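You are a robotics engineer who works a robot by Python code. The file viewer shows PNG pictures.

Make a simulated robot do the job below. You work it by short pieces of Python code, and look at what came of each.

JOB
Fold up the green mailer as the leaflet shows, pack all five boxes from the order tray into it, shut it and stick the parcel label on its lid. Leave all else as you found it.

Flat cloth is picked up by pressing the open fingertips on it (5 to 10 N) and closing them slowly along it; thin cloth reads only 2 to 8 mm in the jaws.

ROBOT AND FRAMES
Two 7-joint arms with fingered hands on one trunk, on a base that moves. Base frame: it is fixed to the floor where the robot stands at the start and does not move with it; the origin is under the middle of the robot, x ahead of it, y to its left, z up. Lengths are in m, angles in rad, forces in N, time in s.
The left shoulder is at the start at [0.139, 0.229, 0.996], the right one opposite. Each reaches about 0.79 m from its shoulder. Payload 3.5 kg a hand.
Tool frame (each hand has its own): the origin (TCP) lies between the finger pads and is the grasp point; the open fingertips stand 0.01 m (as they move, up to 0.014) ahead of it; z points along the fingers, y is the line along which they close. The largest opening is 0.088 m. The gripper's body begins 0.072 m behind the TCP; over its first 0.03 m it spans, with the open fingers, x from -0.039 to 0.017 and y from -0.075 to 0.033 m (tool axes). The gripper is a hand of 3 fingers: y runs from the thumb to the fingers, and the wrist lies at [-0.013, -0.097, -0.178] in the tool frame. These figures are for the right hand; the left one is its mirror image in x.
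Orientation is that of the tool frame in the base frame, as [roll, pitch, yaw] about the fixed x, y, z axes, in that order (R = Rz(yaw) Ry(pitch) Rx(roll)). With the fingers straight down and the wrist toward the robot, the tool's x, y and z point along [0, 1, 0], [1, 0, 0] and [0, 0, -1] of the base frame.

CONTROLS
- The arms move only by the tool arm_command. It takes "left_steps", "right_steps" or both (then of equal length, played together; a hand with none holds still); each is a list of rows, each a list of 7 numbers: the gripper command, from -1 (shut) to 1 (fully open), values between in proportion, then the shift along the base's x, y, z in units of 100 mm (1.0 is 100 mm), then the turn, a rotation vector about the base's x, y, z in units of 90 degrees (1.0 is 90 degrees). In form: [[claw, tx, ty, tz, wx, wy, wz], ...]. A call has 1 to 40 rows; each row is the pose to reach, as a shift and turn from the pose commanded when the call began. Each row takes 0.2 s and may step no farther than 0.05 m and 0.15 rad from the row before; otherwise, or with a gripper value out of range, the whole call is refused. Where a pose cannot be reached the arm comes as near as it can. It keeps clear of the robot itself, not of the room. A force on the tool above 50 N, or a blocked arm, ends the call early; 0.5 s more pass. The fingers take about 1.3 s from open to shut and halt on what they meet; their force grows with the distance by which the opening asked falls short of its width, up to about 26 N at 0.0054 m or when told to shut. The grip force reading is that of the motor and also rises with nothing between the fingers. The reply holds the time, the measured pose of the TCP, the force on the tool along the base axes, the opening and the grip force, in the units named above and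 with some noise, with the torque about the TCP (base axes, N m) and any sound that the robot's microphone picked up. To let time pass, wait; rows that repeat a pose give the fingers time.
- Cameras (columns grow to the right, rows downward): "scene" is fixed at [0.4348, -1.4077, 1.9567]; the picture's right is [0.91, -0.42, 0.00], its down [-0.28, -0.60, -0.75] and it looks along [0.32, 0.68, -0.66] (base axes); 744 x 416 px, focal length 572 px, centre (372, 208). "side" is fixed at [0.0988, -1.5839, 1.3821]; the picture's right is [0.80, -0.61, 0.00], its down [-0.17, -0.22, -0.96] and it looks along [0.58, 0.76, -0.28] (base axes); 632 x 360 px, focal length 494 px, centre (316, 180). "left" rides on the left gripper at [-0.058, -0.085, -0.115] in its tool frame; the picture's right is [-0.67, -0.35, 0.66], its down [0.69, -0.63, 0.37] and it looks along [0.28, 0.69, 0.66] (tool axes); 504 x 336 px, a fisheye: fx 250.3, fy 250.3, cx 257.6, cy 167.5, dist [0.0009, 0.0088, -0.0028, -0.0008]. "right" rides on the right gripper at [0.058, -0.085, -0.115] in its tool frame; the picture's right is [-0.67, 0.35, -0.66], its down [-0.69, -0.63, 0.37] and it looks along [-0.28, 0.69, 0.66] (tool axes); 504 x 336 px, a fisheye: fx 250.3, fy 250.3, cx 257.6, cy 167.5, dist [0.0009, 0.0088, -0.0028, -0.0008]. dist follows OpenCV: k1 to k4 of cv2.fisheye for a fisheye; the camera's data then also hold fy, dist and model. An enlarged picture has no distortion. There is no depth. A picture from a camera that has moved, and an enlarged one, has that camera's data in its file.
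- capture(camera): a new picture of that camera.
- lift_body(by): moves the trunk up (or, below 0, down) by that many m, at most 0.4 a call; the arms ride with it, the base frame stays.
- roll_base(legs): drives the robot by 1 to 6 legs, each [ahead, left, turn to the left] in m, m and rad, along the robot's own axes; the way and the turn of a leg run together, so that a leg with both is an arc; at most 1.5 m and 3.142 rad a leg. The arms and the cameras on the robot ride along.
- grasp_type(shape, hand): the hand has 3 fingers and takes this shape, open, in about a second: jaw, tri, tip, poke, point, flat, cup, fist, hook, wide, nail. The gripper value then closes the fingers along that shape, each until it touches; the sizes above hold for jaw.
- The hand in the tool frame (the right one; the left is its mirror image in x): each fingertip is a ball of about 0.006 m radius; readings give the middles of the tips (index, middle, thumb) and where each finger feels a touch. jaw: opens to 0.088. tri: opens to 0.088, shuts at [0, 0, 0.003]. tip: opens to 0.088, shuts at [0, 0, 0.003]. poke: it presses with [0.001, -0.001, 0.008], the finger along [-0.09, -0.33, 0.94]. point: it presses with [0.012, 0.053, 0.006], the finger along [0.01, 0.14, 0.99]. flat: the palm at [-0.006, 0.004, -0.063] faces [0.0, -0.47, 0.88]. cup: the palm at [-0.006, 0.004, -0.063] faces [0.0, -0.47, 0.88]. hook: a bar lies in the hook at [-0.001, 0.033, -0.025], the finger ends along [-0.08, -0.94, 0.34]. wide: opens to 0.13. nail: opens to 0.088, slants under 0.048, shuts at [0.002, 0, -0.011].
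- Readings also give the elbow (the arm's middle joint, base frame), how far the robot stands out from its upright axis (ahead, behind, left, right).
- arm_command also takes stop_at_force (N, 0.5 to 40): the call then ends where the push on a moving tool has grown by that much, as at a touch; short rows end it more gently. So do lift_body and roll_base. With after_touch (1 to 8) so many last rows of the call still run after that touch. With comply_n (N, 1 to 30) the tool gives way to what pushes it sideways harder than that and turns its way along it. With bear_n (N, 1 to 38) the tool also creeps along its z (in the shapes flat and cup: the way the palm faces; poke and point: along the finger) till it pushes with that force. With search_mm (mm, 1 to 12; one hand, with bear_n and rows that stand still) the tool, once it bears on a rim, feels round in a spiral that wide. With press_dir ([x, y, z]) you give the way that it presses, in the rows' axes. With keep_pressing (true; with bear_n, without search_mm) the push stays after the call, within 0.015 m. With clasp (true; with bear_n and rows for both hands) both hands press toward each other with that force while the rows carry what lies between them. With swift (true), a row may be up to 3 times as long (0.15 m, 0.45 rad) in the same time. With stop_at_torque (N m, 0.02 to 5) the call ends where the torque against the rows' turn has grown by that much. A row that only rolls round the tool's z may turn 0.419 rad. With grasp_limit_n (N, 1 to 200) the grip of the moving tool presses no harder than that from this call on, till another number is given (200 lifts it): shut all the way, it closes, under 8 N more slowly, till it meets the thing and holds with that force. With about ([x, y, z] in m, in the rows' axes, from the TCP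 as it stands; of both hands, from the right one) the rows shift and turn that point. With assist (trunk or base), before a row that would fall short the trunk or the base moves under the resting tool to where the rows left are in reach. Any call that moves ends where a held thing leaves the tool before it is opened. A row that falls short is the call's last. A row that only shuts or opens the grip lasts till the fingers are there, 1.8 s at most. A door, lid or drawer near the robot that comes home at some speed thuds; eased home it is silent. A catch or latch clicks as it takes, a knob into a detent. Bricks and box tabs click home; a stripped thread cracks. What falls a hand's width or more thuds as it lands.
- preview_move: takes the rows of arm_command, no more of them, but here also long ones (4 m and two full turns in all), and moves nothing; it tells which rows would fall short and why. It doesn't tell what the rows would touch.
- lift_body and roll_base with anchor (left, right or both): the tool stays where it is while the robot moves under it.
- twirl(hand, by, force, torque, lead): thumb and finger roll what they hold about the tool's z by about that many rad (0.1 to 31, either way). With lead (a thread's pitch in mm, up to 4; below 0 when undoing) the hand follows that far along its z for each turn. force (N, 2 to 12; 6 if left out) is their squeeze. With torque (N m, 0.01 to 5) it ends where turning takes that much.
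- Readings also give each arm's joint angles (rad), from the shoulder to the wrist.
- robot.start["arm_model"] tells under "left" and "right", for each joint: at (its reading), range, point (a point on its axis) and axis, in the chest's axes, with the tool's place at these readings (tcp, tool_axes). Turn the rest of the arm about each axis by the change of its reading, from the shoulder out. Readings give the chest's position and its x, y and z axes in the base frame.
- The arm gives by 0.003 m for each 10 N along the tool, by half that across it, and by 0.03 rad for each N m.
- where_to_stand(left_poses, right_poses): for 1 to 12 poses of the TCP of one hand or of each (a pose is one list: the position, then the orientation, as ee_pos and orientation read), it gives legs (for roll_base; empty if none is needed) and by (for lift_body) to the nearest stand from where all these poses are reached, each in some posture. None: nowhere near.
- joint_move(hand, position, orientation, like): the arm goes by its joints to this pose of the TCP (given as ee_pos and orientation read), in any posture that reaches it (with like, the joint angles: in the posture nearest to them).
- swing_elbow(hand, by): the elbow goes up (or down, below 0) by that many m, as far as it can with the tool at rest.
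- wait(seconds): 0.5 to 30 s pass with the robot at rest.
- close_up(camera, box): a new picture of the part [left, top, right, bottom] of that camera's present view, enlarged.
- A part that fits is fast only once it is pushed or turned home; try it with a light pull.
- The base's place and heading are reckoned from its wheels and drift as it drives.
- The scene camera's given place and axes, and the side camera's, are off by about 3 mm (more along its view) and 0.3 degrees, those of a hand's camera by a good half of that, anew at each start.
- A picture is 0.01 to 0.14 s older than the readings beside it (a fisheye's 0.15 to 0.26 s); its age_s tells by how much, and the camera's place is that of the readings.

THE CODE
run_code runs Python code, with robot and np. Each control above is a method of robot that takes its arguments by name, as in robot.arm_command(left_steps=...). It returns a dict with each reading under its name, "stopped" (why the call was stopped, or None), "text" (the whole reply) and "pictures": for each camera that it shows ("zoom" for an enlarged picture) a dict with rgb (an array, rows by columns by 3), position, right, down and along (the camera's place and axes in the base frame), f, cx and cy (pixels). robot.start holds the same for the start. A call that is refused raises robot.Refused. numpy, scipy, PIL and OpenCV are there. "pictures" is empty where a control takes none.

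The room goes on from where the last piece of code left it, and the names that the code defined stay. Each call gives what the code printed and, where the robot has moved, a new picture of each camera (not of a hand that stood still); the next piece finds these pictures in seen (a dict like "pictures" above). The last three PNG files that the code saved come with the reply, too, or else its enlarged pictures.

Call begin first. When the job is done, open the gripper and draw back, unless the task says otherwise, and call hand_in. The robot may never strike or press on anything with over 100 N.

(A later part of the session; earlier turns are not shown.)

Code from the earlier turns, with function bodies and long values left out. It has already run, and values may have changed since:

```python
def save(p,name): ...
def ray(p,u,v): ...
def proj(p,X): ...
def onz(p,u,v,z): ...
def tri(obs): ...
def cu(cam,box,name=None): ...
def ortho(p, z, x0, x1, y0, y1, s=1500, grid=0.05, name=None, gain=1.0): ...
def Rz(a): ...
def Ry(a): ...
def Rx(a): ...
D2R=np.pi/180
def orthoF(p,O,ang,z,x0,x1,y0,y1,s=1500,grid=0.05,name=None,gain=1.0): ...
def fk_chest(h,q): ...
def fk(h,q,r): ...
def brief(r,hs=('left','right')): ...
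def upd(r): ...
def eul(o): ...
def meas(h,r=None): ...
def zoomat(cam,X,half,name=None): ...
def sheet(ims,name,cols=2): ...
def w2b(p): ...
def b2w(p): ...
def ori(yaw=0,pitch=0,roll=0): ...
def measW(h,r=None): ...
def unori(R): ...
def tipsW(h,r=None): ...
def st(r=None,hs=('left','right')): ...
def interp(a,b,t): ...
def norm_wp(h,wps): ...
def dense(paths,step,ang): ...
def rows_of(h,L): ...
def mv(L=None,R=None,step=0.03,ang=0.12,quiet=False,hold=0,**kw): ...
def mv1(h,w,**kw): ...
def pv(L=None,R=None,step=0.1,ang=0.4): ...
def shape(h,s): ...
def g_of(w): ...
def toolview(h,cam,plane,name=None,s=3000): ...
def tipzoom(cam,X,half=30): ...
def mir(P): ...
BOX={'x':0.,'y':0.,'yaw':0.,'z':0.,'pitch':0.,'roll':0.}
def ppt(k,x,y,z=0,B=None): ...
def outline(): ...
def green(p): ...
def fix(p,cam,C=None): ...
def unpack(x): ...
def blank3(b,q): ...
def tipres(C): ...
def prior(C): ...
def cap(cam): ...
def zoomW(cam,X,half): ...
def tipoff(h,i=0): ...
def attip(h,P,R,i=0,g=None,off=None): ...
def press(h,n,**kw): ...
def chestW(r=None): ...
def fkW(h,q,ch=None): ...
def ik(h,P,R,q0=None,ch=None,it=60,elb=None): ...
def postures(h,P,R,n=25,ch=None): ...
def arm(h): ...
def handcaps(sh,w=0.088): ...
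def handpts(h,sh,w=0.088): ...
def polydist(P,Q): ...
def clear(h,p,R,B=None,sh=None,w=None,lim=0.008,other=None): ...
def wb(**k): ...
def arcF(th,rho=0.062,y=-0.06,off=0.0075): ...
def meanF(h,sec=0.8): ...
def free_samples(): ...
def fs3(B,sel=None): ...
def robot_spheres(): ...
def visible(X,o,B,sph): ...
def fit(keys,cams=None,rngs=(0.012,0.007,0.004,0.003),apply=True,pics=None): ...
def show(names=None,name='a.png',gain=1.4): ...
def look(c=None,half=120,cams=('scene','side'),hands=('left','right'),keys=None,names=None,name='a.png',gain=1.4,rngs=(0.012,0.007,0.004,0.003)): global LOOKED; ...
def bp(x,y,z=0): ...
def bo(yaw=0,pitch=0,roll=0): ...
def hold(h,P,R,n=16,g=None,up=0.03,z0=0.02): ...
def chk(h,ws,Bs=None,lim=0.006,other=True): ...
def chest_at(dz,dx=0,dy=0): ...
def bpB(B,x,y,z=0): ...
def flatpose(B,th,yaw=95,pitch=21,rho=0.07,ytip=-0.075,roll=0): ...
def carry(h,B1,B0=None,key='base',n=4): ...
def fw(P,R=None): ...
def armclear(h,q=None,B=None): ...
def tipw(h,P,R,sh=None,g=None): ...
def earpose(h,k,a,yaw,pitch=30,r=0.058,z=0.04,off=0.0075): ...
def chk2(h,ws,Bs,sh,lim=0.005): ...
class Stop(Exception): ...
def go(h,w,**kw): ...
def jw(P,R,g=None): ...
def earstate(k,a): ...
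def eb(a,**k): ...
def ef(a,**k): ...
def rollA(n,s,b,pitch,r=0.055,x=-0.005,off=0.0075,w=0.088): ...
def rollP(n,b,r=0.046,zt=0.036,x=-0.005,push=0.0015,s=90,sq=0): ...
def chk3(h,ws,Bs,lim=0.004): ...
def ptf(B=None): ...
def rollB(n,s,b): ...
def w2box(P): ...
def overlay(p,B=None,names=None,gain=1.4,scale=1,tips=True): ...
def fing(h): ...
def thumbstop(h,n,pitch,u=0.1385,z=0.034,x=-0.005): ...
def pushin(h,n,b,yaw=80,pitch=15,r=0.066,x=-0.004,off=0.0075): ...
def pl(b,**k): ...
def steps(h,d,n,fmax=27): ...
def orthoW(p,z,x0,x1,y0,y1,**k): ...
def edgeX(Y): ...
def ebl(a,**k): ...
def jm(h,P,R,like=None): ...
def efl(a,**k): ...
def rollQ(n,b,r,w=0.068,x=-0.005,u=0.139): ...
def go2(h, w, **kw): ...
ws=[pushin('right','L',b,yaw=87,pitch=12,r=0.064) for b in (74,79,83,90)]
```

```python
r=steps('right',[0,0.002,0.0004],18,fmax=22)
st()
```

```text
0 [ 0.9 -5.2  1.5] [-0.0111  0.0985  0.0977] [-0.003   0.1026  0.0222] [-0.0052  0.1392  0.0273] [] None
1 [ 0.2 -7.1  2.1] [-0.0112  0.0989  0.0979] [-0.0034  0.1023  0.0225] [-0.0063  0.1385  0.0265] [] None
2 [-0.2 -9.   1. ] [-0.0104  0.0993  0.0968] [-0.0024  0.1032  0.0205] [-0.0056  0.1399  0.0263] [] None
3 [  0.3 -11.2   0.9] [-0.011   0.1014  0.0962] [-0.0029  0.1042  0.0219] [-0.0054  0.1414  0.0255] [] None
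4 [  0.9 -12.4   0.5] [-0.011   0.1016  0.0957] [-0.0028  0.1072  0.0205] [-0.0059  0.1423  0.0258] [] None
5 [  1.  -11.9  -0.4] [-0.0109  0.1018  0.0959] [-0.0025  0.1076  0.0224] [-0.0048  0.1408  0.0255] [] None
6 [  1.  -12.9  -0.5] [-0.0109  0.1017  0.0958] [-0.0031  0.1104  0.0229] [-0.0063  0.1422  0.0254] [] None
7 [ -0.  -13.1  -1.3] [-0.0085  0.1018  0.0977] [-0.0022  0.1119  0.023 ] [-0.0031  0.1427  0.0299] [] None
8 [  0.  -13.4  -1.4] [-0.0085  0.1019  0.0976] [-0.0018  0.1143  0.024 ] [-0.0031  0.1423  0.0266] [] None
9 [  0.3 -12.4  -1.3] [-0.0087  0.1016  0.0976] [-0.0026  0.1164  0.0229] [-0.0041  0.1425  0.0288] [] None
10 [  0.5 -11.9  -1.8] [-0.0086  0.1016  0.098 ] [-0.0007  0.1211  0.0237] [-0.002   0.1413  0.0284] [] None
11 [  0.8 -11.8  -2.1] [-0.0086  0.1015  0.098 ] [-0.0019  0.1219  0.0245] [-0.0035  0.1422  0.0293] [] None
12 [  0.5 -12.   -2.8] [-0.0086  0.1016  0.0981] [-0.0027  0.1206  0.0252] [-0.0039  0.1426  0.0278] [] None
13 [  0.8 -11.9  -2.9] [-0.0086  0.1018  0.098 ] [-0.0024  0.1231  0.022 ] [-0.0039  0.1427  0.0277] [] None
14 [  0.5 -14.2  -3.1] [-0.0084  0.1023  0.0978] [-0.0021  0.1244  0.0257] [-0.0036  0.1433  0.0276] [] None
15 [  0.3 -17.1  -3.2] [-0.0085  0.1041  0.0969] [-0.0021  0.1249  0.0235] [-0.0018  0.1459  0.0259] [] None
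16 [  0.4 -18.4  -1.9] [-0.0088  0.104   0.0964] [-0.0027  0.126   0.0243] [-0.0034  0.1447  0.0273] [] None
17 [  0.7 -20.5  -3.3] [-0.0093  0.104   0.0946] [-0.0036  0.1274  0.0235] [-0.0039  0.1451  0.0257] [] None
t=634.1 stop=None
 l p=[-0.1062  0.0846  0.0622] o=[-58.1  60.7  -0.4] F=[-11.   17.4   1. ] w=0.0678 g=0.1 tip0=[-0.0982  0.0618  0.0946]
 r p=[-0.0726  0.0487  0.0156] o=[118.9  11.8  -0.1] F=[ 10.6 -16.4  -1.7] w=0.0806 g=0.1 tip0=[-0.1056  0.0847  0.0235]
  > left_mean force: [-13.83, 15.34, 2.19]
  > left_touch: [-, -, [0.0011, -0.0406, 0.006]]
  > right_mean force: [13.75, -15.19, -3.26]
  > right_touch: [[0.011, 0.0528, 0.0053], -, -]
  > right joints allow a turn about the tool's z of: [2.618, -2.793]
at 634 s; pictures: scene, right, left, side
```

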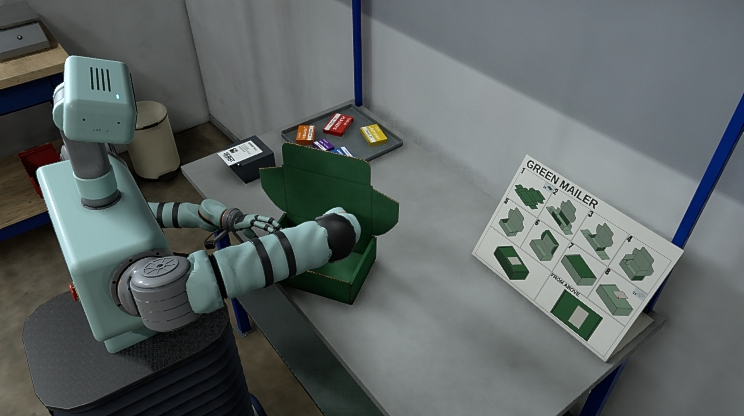

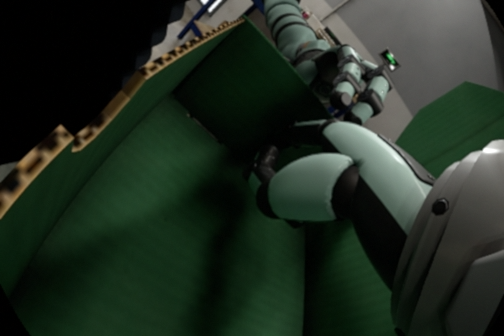

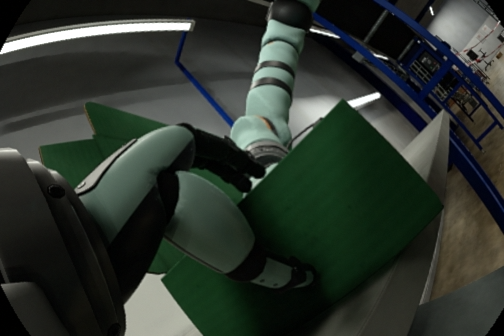

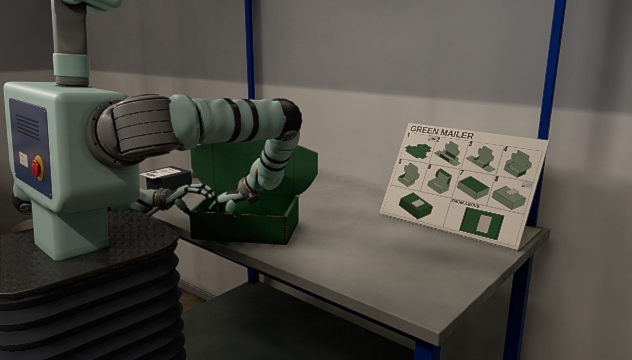

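```python
print(r['text'])
BOX.update(bL=90,sL=90,x=BOX['x']-0.004,y=BOX['y']+0.008)
look(keys='x y yaw z roll pitch sL',rngs=(0.02,0.012,0.007,0.004,0.003))
print(BOX)
z=robot.close_up(camera='right',box=[130,40,330,190])['pictures']['zoom']
from PIL import Image
im=np.clip((z['rgb']/255.)**0.6*255*1.3,0,255).astype('uint8');Image.fromarray(im).resize((1008,756)).save('b.png')
```

```text
time_s: 634.1
left_ee_pos: [0.6443, -0.3667, 0.9134]
left_orientation: [2.082, 0.003, 0.7]
left_wrist_force: [-13.4, 15.6, 1.0]
left_mean force: [-13.83, 15.34, 2.19]
left_moment: [0.57, 0.53, 0.03]
left_width: 0.0678
left_gripper_force: 0.1
left_shape: jaw
left_fingertips: [[-0.0052, 0.0398, 0.0047], [0.0091, 0.0393, 0.0033], [0.0003, -0.0404, 0.0026]]
left_touch: [-, -, [0.0011, -0.0406, 0.006]]
left_joint angles: [-0.084, 0.609, -0.443, 1.988, -0.888, 0.545, 1.098]
left_elbow: [0.2602, -0.0984, 0.9495]
right_ee_pos: [0.6828, -0.3972, 0.8668]
right_orientation: [2.935, 0.002, -2.489]
right_wrist_force: [12.9, -14.7, -1.7]
right_mean force: [13.75, -15.19, -3.26]
right_moment: [0.03, 0.03, 0.22]
right_width: 0.0806
right_gripper_force: 0.1
right_shape: point
right_fingertips: [[0.0115, 0.0481, 0.002], [-0.0078, -0.0062, -0.0481], [0.0148, 0.0255, -0.0235]]
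right_touch: [[0.011, 0.0528, 0.0053], -, -]
right_joint angles: [1.606, 0.443, -1.99, 1.358, -0.361, 0.798, 1.066]
right_elbow: [0.6851, -0.6999, 1.203]
right joints allow a turn about the tool's z of: [2.618, -2.793]
trunk travel left (down, up): [-0.284, 0.171]
robot x, y, heading: [0.2965, -0.4986, 0.132]
stands out: [0.524, 0.248, 0.479, 0.324]
chest position: [0.2938, -0.4989, 1.2091]
chest axes: [[0.9878, 0.1333, -0.0804], [-0.1338, 0.991, -0.0008], [0.0796, 0.0115, 0.9968]]
fit {'x': '-32.5(0.3)', 'y': '-8.1(0.4)', 'yaw': '35.8(0.1)', 'z': '0.7(0.3)', 'roll': '0.5(0.1)', 'pitch': '-0.2(0.2)', 'sL': '88.2(0.6)'} n 652 med 0.58
{'x': -0.03245627639728818, 'y': -0.0081061580794139, 'yaw': 35.83717072625004, 'z': 0.0006702434847521166, 'pitch': -0.19794398361557108, 'roll': 0.5098083088653104, 'front': 91.61618663107939, 'back': 89.73660636628566, 'lid': -0.15145305959329625, 'tuck': 0.0, 'efL': 91.84466077029666, 'ebL': 91.73462998315966, 'lfL': 2.4518326843542786, 'sL': 88.19499079626004, 'tL': 45.0, 'iL': 45.0, 'efR': 90.0, 'ebR': 90.0, 'lfR': 0.8142097499448715, 'sR': 91.06687436484508, 'tR': 90.0, 'iR': 90.0, 'bR': 90.0, 'bL': 90.0}
at 634 s; pictures: a.png, b.png
```

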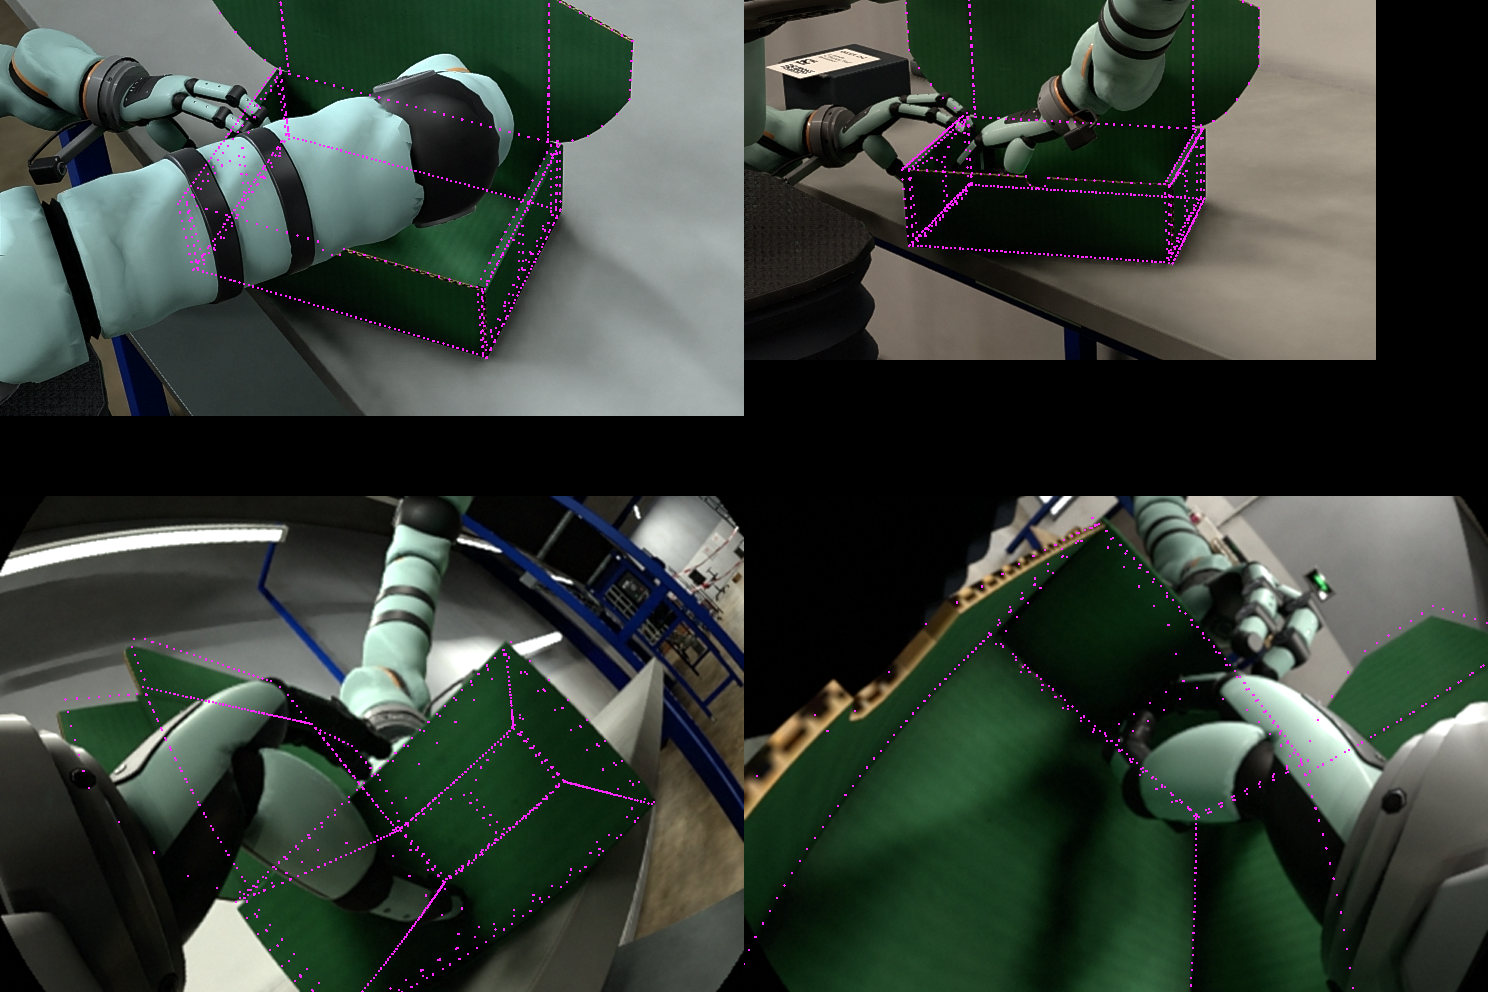

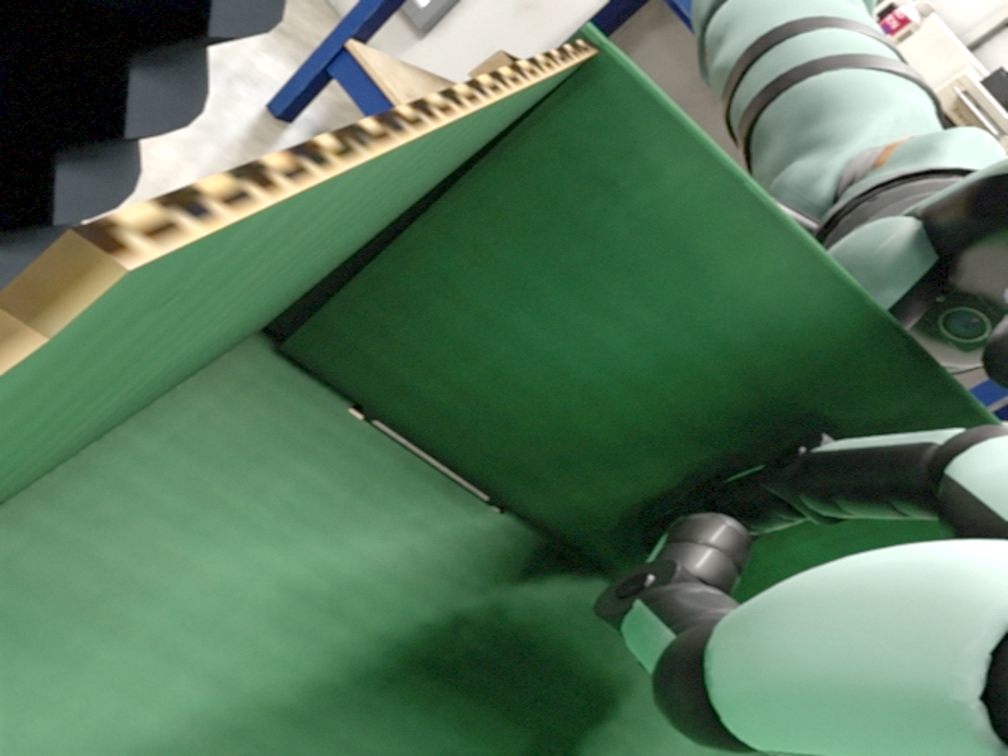

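```python
r=steps('right',[0,0,-0.001],6,fmax=24)
st()
z=robot.close_up(camera='right',box=[130,40,330,190])['pictures']['zoom']
im=np.clip((z['rgb']/255.)**0.6*255*1.3,0,255).astype('uint8');Image.fromarray(im).resize((1008,756)).save('b.png')
```

```text
0 [ -1.3 -21.7  -1.7] [-0.0121  0.0955  0.0946] [-0.0033  0.1187  0.0233] [-0.0041  0.1371  0.0242] [] None
1 [ -1.3 -22.9  -1.6] [-0.0131  0.0942  0.096 ] [-0.003   0.1197  0.0242] [-0.0051  0.1358  0.0256] [] None
2 [ -1.2 -23.2  -1.8] [-0.013   0.0944  0.0959] [-0.0032  0.1192  0.024 ] [-0.0046  0.1372  0.0249] [] None
3 [ -1.2 -21.8   0.2] [-0.0131  0.0941  0.0957] [-0.0033  0.1179  0.0244] [-0.005   0.1365  0.0255] [] None
4 [ -0.8 -23.8   1.8] [-0.0133  0.0941  0.0958] [-0.0035  0.1178  0.0242] [-0.0053  0.1366  0.0256] [] None
5 [ -1.3 -24.3   4.7] [-0.0124  0.0954  0.0947] [-0.0031  0.1184  0.0254] [-0.0041  0.1364  0.0245] ['heard: click, click, click, click'] None
t=641.3 stop=None
 l p=[-0.1065  0.0847  0.0623] o=[-57.9  60.7  -0.5] F=[-13.9  21.1  -1.4] w=0.0687 g=0.0 tip0=[-0.0984  0.062   0.0947]
 r p=[-0.0709  0.0478  0.0136] o=[118.9  12.4  -0.1] F=[ 13.6 -19.7   2.5] w=0.0806 g=0.1 tip0=[-0.1043  0.0861  0.0254]
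  > left_mean force: [-16.37, 17.57, -0.67]
  > left_touch: [-, -, [0.001, -0.0394, 0.0056]]
  > right_mean force: [16.05, -18.23, 4.73]
  > right_touch: [[0.0129, 0.0558, 0.0028], -, -]
  > right joints allow a turn about the tool's z of: [2.618, -2.793]
  > heard: click, click, click, click
at 641 s; pictures: scene, right, side, b.png
```

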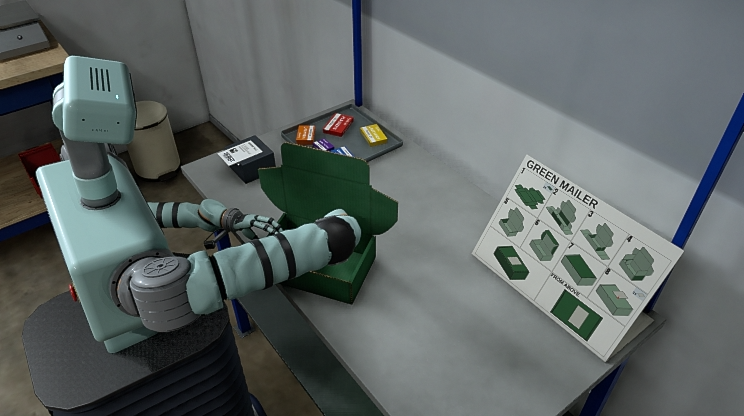

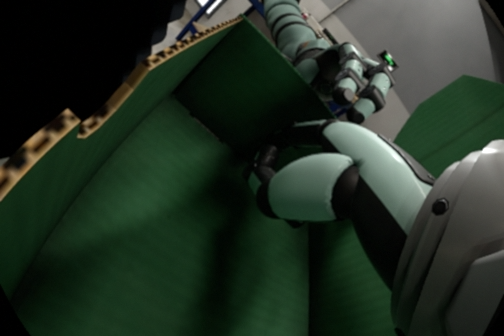

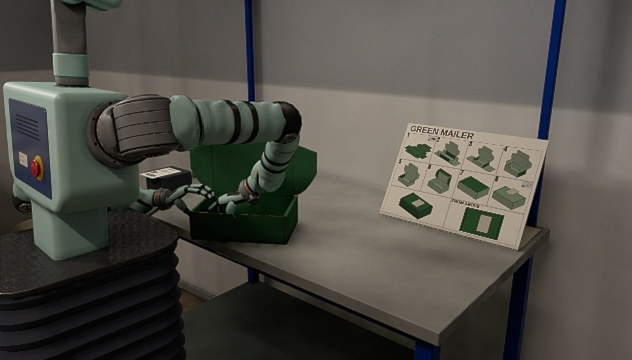

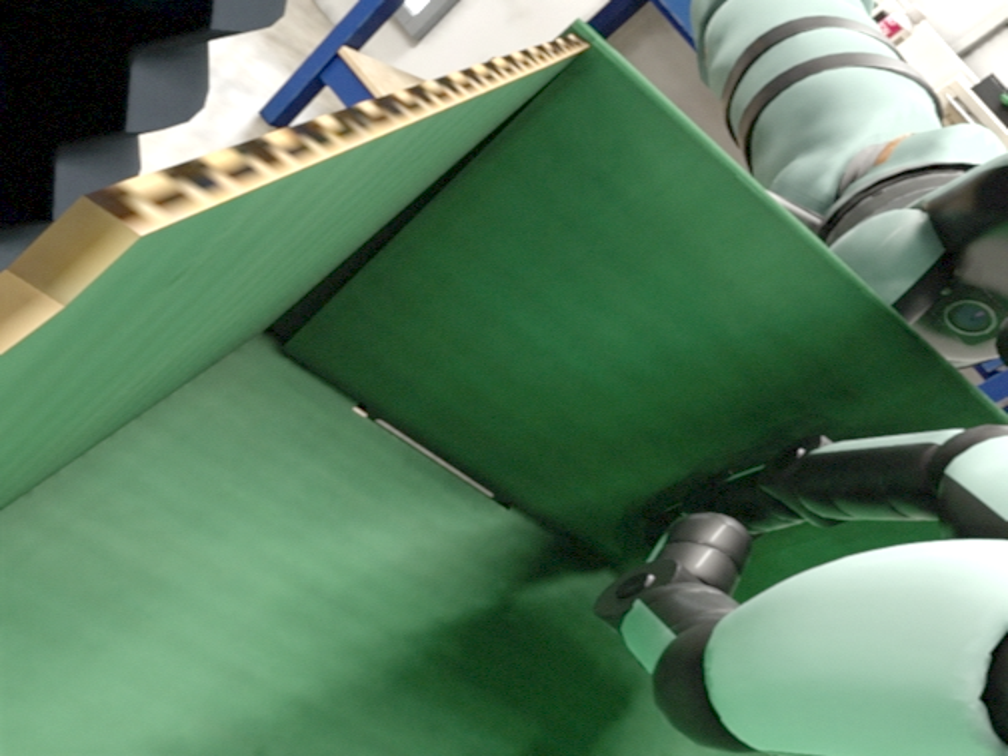

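```python
r=steps('right',[0,-0.0005,-0.001],2,fmax=27)
def zz(name,box=[130,40,330,190],cam='right',g=1.3):
    z=robot.close_up(camera=cam,box=box)['pictures']['zoom']
    im=np.clip((z['rgb']/255.)**0.6*255*g,0,255).astype('uint8');w=1008;Image.fromarray(im).resize((w,int(w*im.shape[0]/im.shape[1])),Image.LANCZOS).save(name);return z
zz('a.png',[160,85,244,141])
for k in range(8): r=steps('right',[0,-0.002,0.0],1,fmax=27)
zz('b.png',[160,85,244,141]);st()
```

```text
0 [ -1.3 -25.8   4. ] [-0.0125  0.0953  0.0946] [-0.0021  0.1182  0.0219] [-0.0047  0.1371  0.0251] ['heard: click, click'] None
0 [ -0.9 -23.2   3. ] [-0.0121  0.0954  0.0946] [-0.0031  0.1192  0.0228] [-0.004   0.1365  0.0244] [] None
0 [ -0.6 -21.    1.7] [-0.0123  0.0953  0.0954] [-0.0025  0.1189  0.023 ] [-0.0045  0.1359  0.0258] [] None
0 [ -1.  -19.6   2.3] [-0.0122  0.0951  0.0952] [-0.0029  0.1157  0.0223] [-0.0048  0.1351  0.0267] [] None
0 [ -0.1 -19.5   1.3] [-0.0124  0.0951  0.0955] [-0.0043  0.1162  0.0216] [-0.0051  0.1351  0.027 ] [] None
0 [ -0.1 -14.6   1.4] [-0.0117  0.0932  0.0965] [-0.0056  0.1137  0.0239] [-0.0036  0.1322  0.0278] ['heard: click, click'] None
0 [ -0.4 -11.6   2.2] [-0.0135  0.0924  0.0955] [-0.005   0.1133  0.0207] [-0.0052  0.132   0.0254] [] None
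0 [ -0.2 -10.5   1.5] [-0.0136  0.0919  0.0956] [-0.0063  0.1126  0.0235] [-0.0052  0.1313  0.0258] [] None
0 [-0.2 -8.3  1.5] [-0.0129  0.0911  0.0955] [-0.0046  0.1107  0.0218] [-0.0044  0.1305  0.0256] [] None
t=651.8 stop=None
 l p=[-0.104   0.0805  0.0627] o=[-58.2  61.6  -0.4] F=[-4.6  7.  -2.2] w=0.0676 g=0.1 tip0=[-0.0963  0.0582  0.0955]
 r p=[-0.0649  0.0391  0.0106] o=[118.9  12.1   0. ] F=[ 4.7 -7.   1.9] w=0.0000 g=0.1 tip0=[-0.101   0.0789  0.0218]
  > left_mean force: [-6.09, 6.15, -1.52]
  > left_touch: [-, -, [0.0004, -0.038, 0.0061]]
  > right_mean force: [5.6, -6.08, 1.49]
  > right_touch: [[0.014, 0.0589, 0.0045], -, -]
  > right joints allow a turn about the tool's z of: [2.618, -3.142]
at 652 s; pictures: scene, right, left, side, a.png, b.png
```

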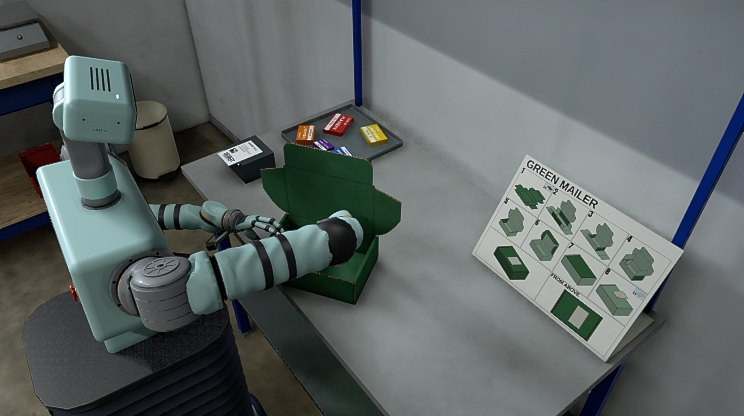

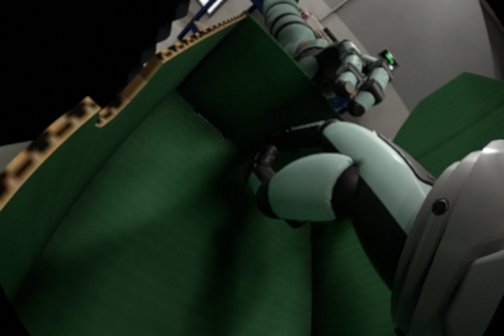

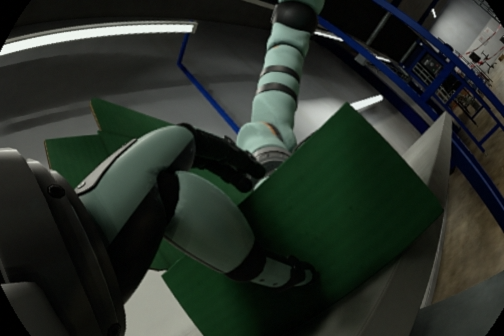

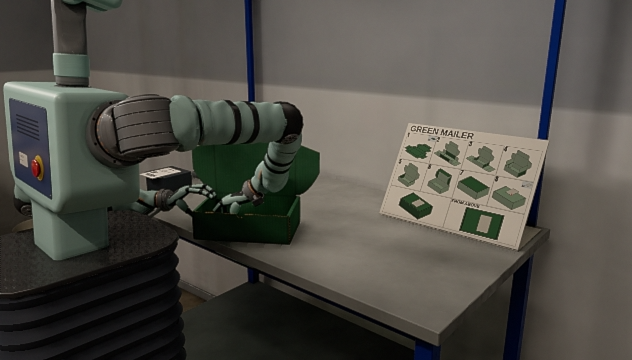

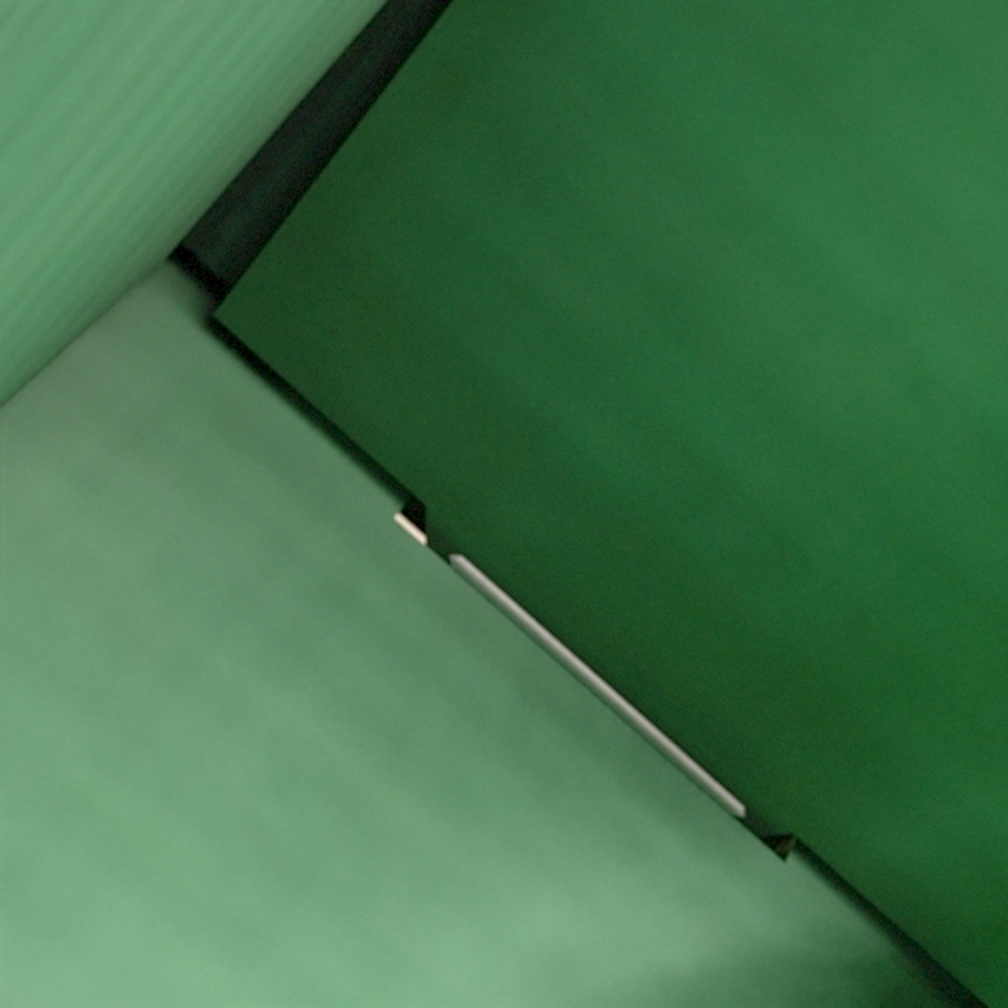

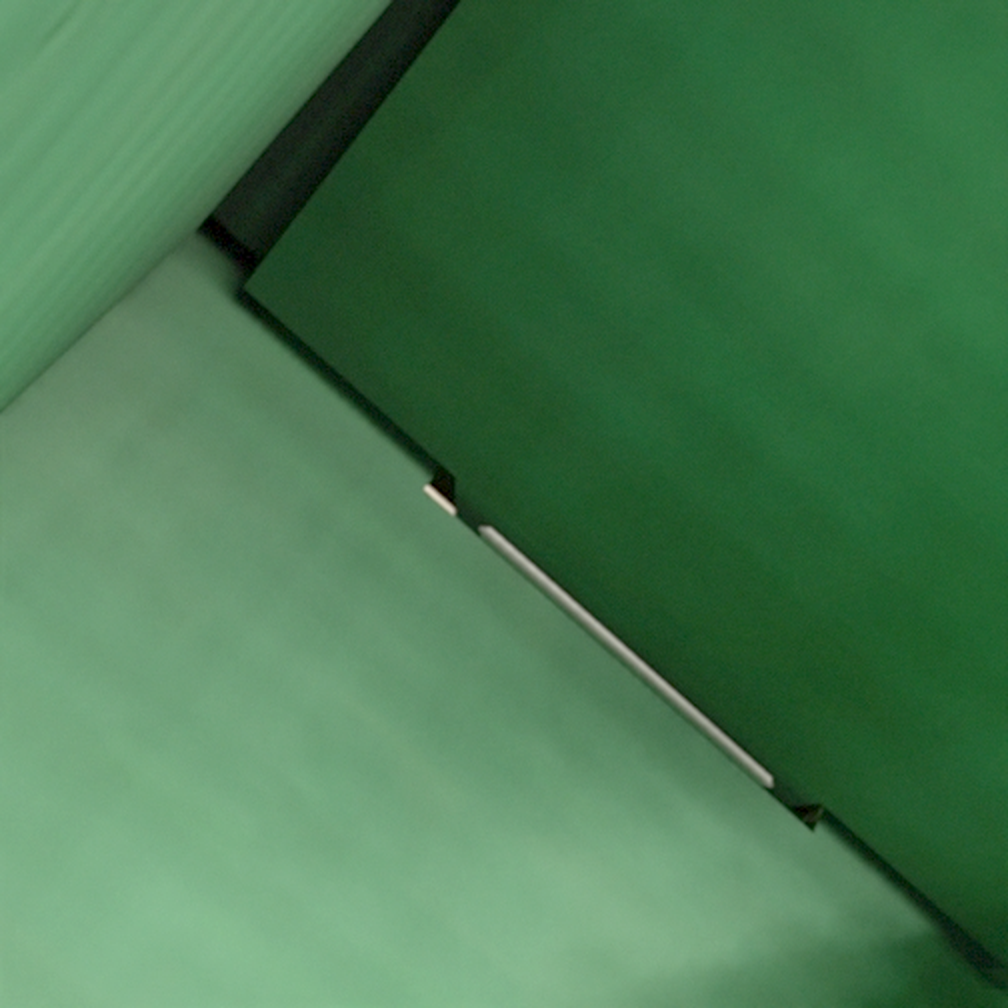

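```python
for k in range(7): r=steps('right',[0,-0.002,0.0],1,fmax=27)
zz('b.png',[160,85,244,141]);st()
```

```text
0 [ 0.1 -5.1  1. ] [-0.0136  0.0905  0.0964] [-0.0051  0.1099  0.0245] [-0.006   0.1287  0.0283] [] None
0 [ 0.1 -2.8  0.9] [-0.0136  0.0901  0.0966] [-0.0031  0.1078  0.0202] [-0.0054  0.129   0.0271] [] None
0 [-0.2 -0.4 -0.1] [-0.0128  0.0895  0.0972] [-0.0028  0.1048  0.0198] [-0.004   0.1267  0.0287] [] None
0 [ 0.2 -0.2 -0.1] [-0.0128  0.0893  0.0972] [-0.0047  0.1014  0.0198] [-0.0048  0.1279  0.0257] [] None
0 [ 0.  -0.  -0.4] [-0.0128  0.0893  0.0972] [-0.0032  0.0997  0.0202] [-0.0048  0.1279  0.0257] [] None
0 [-0.1 -0.1 -0.5] [-0.0128  0.0893  0.0972] [-0.0045  0.098   0.0207] [-0.0048  0.1279  0.0257] [] None
0 [ 0.3 -0.6  0.4] [-0.0128  0.0894  0.0972] [-0.0046  0.0959  0.0189] [-0.0047  0.128   0.0257] [] None
t=659.3 stop=None
 l p=[-0.1026  0.0789  0.0641] o=[-58.3  62.3  -0.2] F=[-1.   0.5  0.5] w=0.0683 g=0.0 tip0=[-0.0951  0.0569  0.0972]
 r p=[-0.0576  0.0283  0.0083] o=[118.8  12.    0.1] F=[-0.3 -0.3  0.3] w=0.0000 g=0.1 tip0=[-0.0923  0.0669  0.0189]
  > left_mean force: [0.17, 0.03, 0.15]
  > right_mean force: [0.62, -0.24, 0.4]
  > right joints allow a turn about the tool's z of: [2.618, -3.665]
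at 659 s; pictures: scene, right, side, b.png
```

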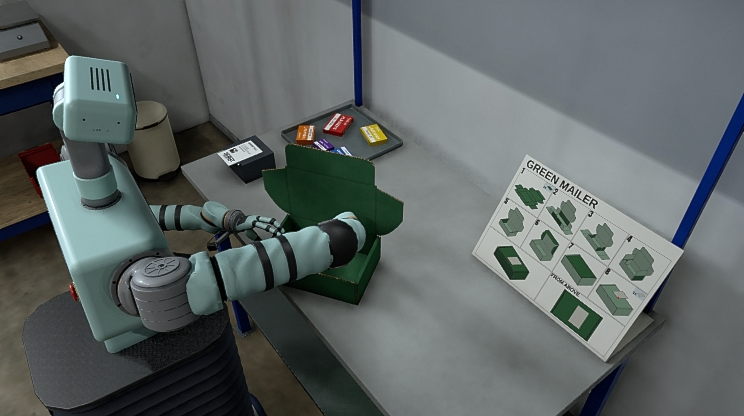

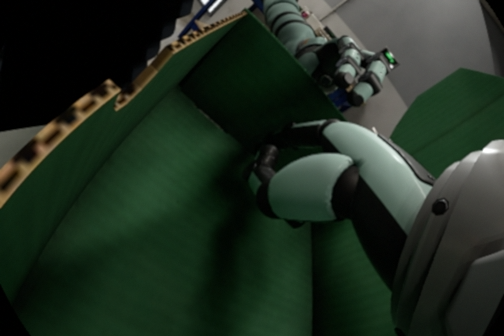

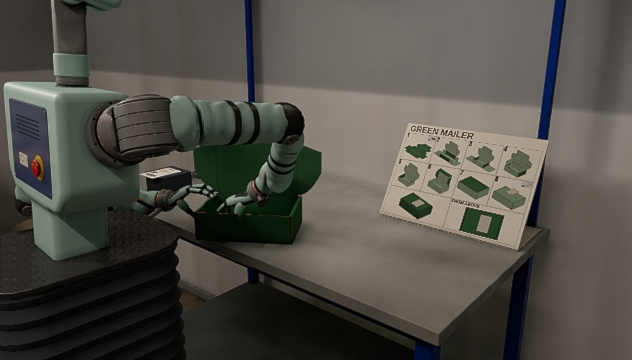

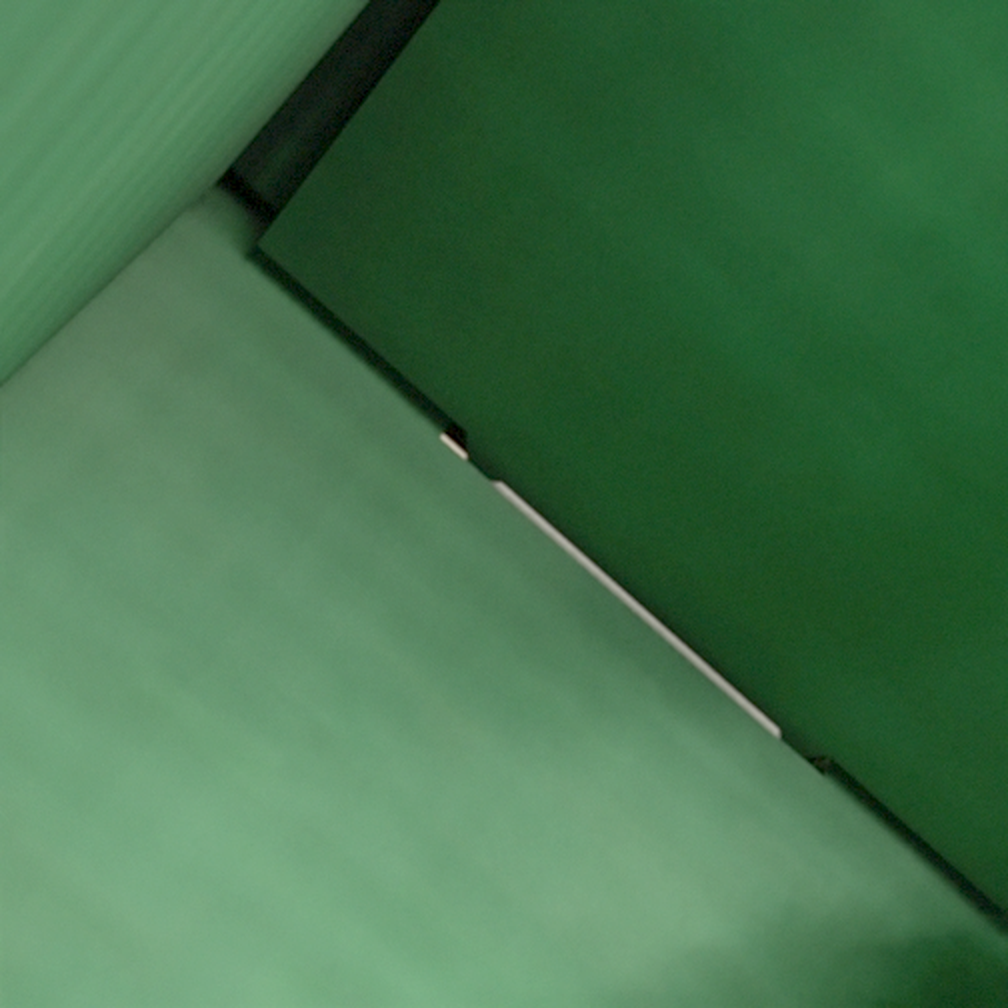

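```python
p,R=measW('right');Rb=Rz(BOX['yaw']*D2R)
go('right',[(p+Rb@[0,-0.025,0.02],R,None),(p+Rb@[-0.005,-0.04,0.10],R,None)],step=0.012,stop_at_force=6,quiet=True)
p,R=measW('left')
go('left',[(p+Rb@[0,0.012,0.008],R,None),(p+Rb@[0,0.04,0.06],R,None)],step=0.01,stop_at_force=6,quiet=True)
BOX.update(x=-0.027,y=-0.018,yaw=35,z=0,roll=0,pitch=0)
look(keys='x y yaw sL sR front back lid',rngs=(0.015,0.008,0.004,0.003));print(BOX);st()
```

```text
fit {'x': '-24.6(0.2)', 'y': '-17.5(0.2)', 'yaw': '36.9(0.1)', 'sL': '88.9(0.3)', 'sR': '89.8(0.3)', 'front': '92.5(0.4)', 'back': '87.5(0.6)', 'lid': '3.2(0.9)'} n 832 med 0.55
{'x': -0.024574169989783356, 'y': -0.01748517843350873, 'yaw': 36.937876483993776, 'z': 0.0, 'pitch': 0.0, 'roll': 0.0, 'front': 92.50940990831056, 'back': 87.54442500529642, 'lid': 3.244554477644726, 'tuck': 0.0, 'efL': 91.84466077029666, 'ebL': 91.73462998315966, 'lfL': 2.4518326843542786, 'sL': 88.85003569960811, 'tL': 45.0, 'iL': 45.0, 'efR': 90.0, 'ebR': 90.0, 'lfR': 0.8142097499448715, 'sR': 89.76520180131247, 'tR': 90.0, 'iR': 90.0, 'bR': 90.0, 'bL': 90.0}
t=667.5 stop=None
 l p=[-0.1265  0.1116  0.1239] o=[-58.3  62.2  -0.2] F=[0.4 0.  0.3] w=0.0683 g=0.1 tip0=[-0.1191  0.0895  0.1569]
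 r p=[-0.0384 -0.0084  0.1106] o=[118.8  12.    0.1] F=[ 0.7 -0.6  0.6] w=0.0000 g=0.1 tip0=[-0.0731  0.0302  0.1212]
  > left joints allow a turn about the tool's z of: [2.967, -1.222]
at 668 s; pictures: scene, right, left, side, a.png
```

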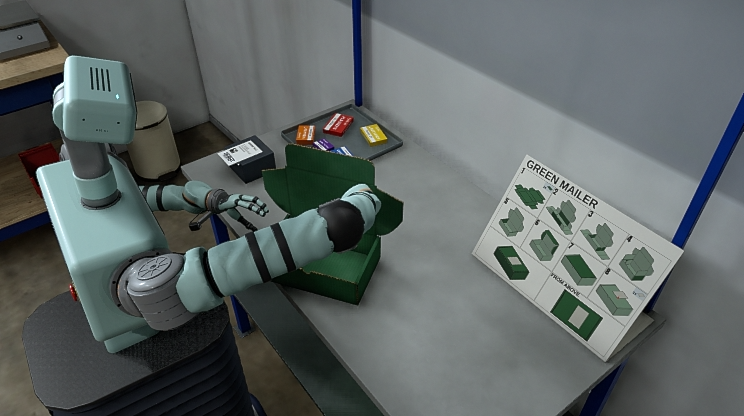

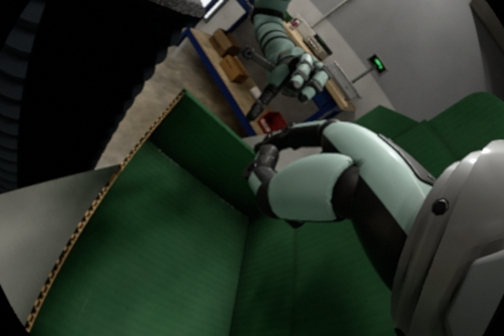

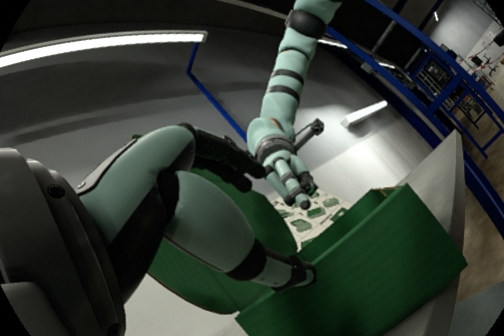

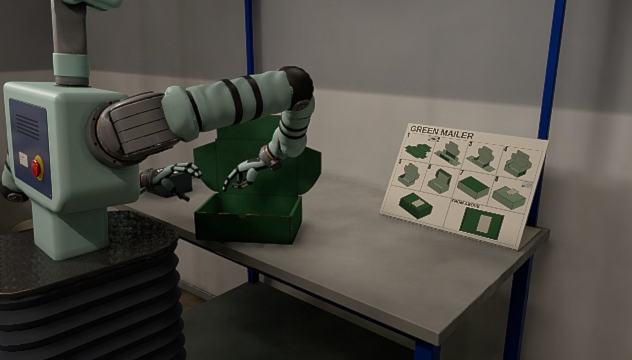

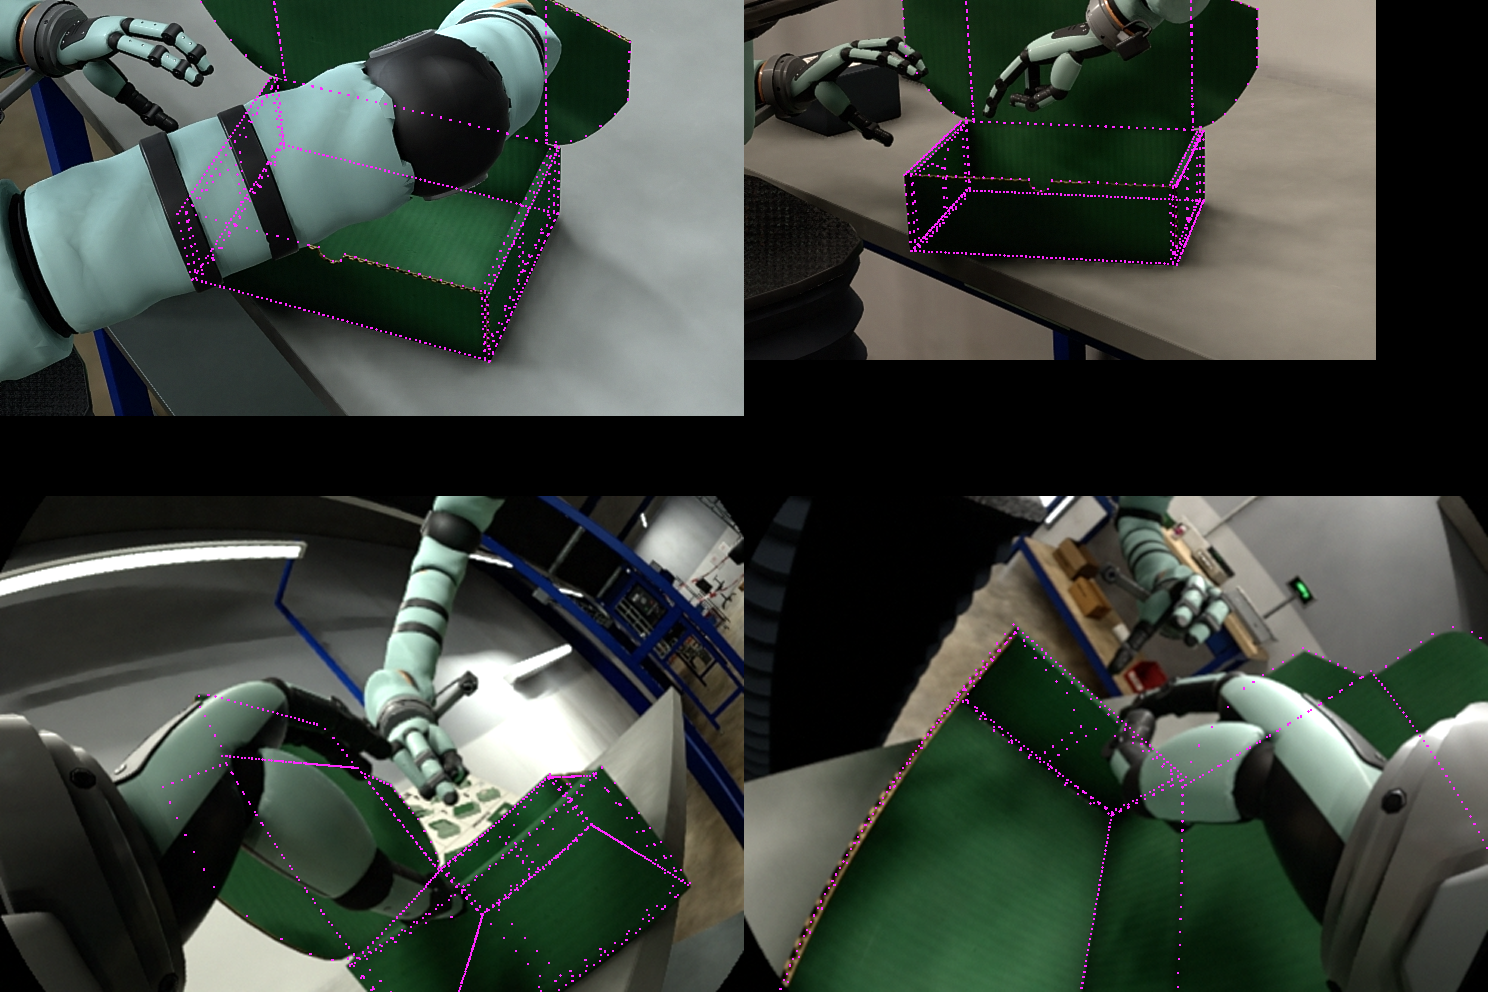

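```python
zz('a.png',[135,125,265,235]);
```

```text
at 668 s; pictures: a.png
```

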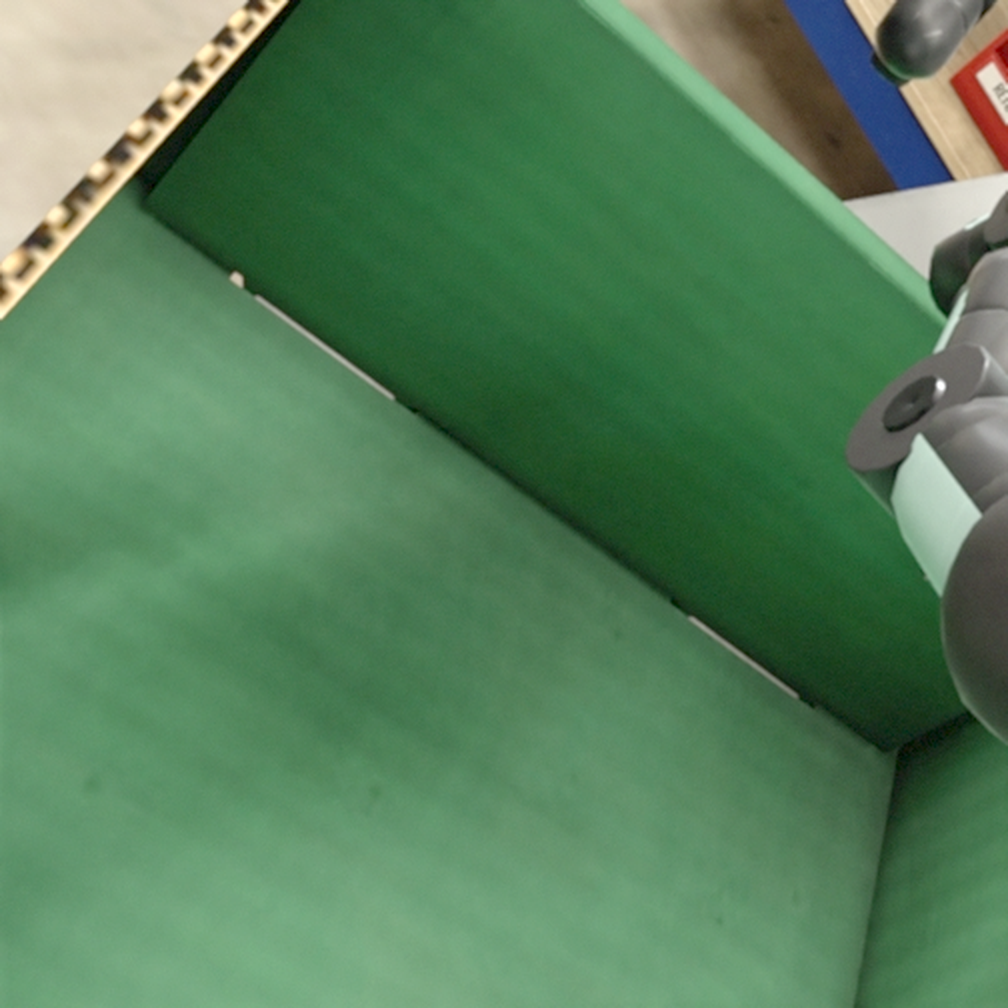

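```python
z=zz('a.png',[470,150,690,365],cam='scene',g=1.0)
z=zz('b.png',[270,95,410,173],cam='scene',g=1.1)
g4=g_of(0.04)
seq=[(bp(-0.01,-0.127,0.135),bo(80),g4),(bp(0,-0.127,0.04),bo(90),g4)]
pv(R=seq)
q=None
for w in seq:
    q,e,pts=ik('right',w[0],w[1],q);print(np.round(q,2),round(e,4),armclear('right',q))
chk('right',seq) 
```

```text
3 rows: every row is in reach
right fingertips at the last pose, as now bent (base frame): [[0.785, -0.515, 0.89], [0.841, -0.541, 0.938], [0.802, -0.536, 0.913]]
[ 1.83  0.71 -2.14  1.15 -0.56  1.34  0.88] 0.0 {}
[ 1.61  0.49 -2.13  0.8  -0.65  1.5   0.6 ] 0.0001 {'lfR': 20}
  wp 1 {'mid:efR': 5.9, 'thumb:efR': -3.3, 'mid:ebR': -7.0, 'mid:sR': -7.2, 'thumb:sR': -7.2, 'mid:tR': -7.0, 'thumb:tR': -3.5, 'mid:iR': -7.5, 'thumb:iR': -7.1}
at 668 s; pictures: scene, side, a.png, b.png
```

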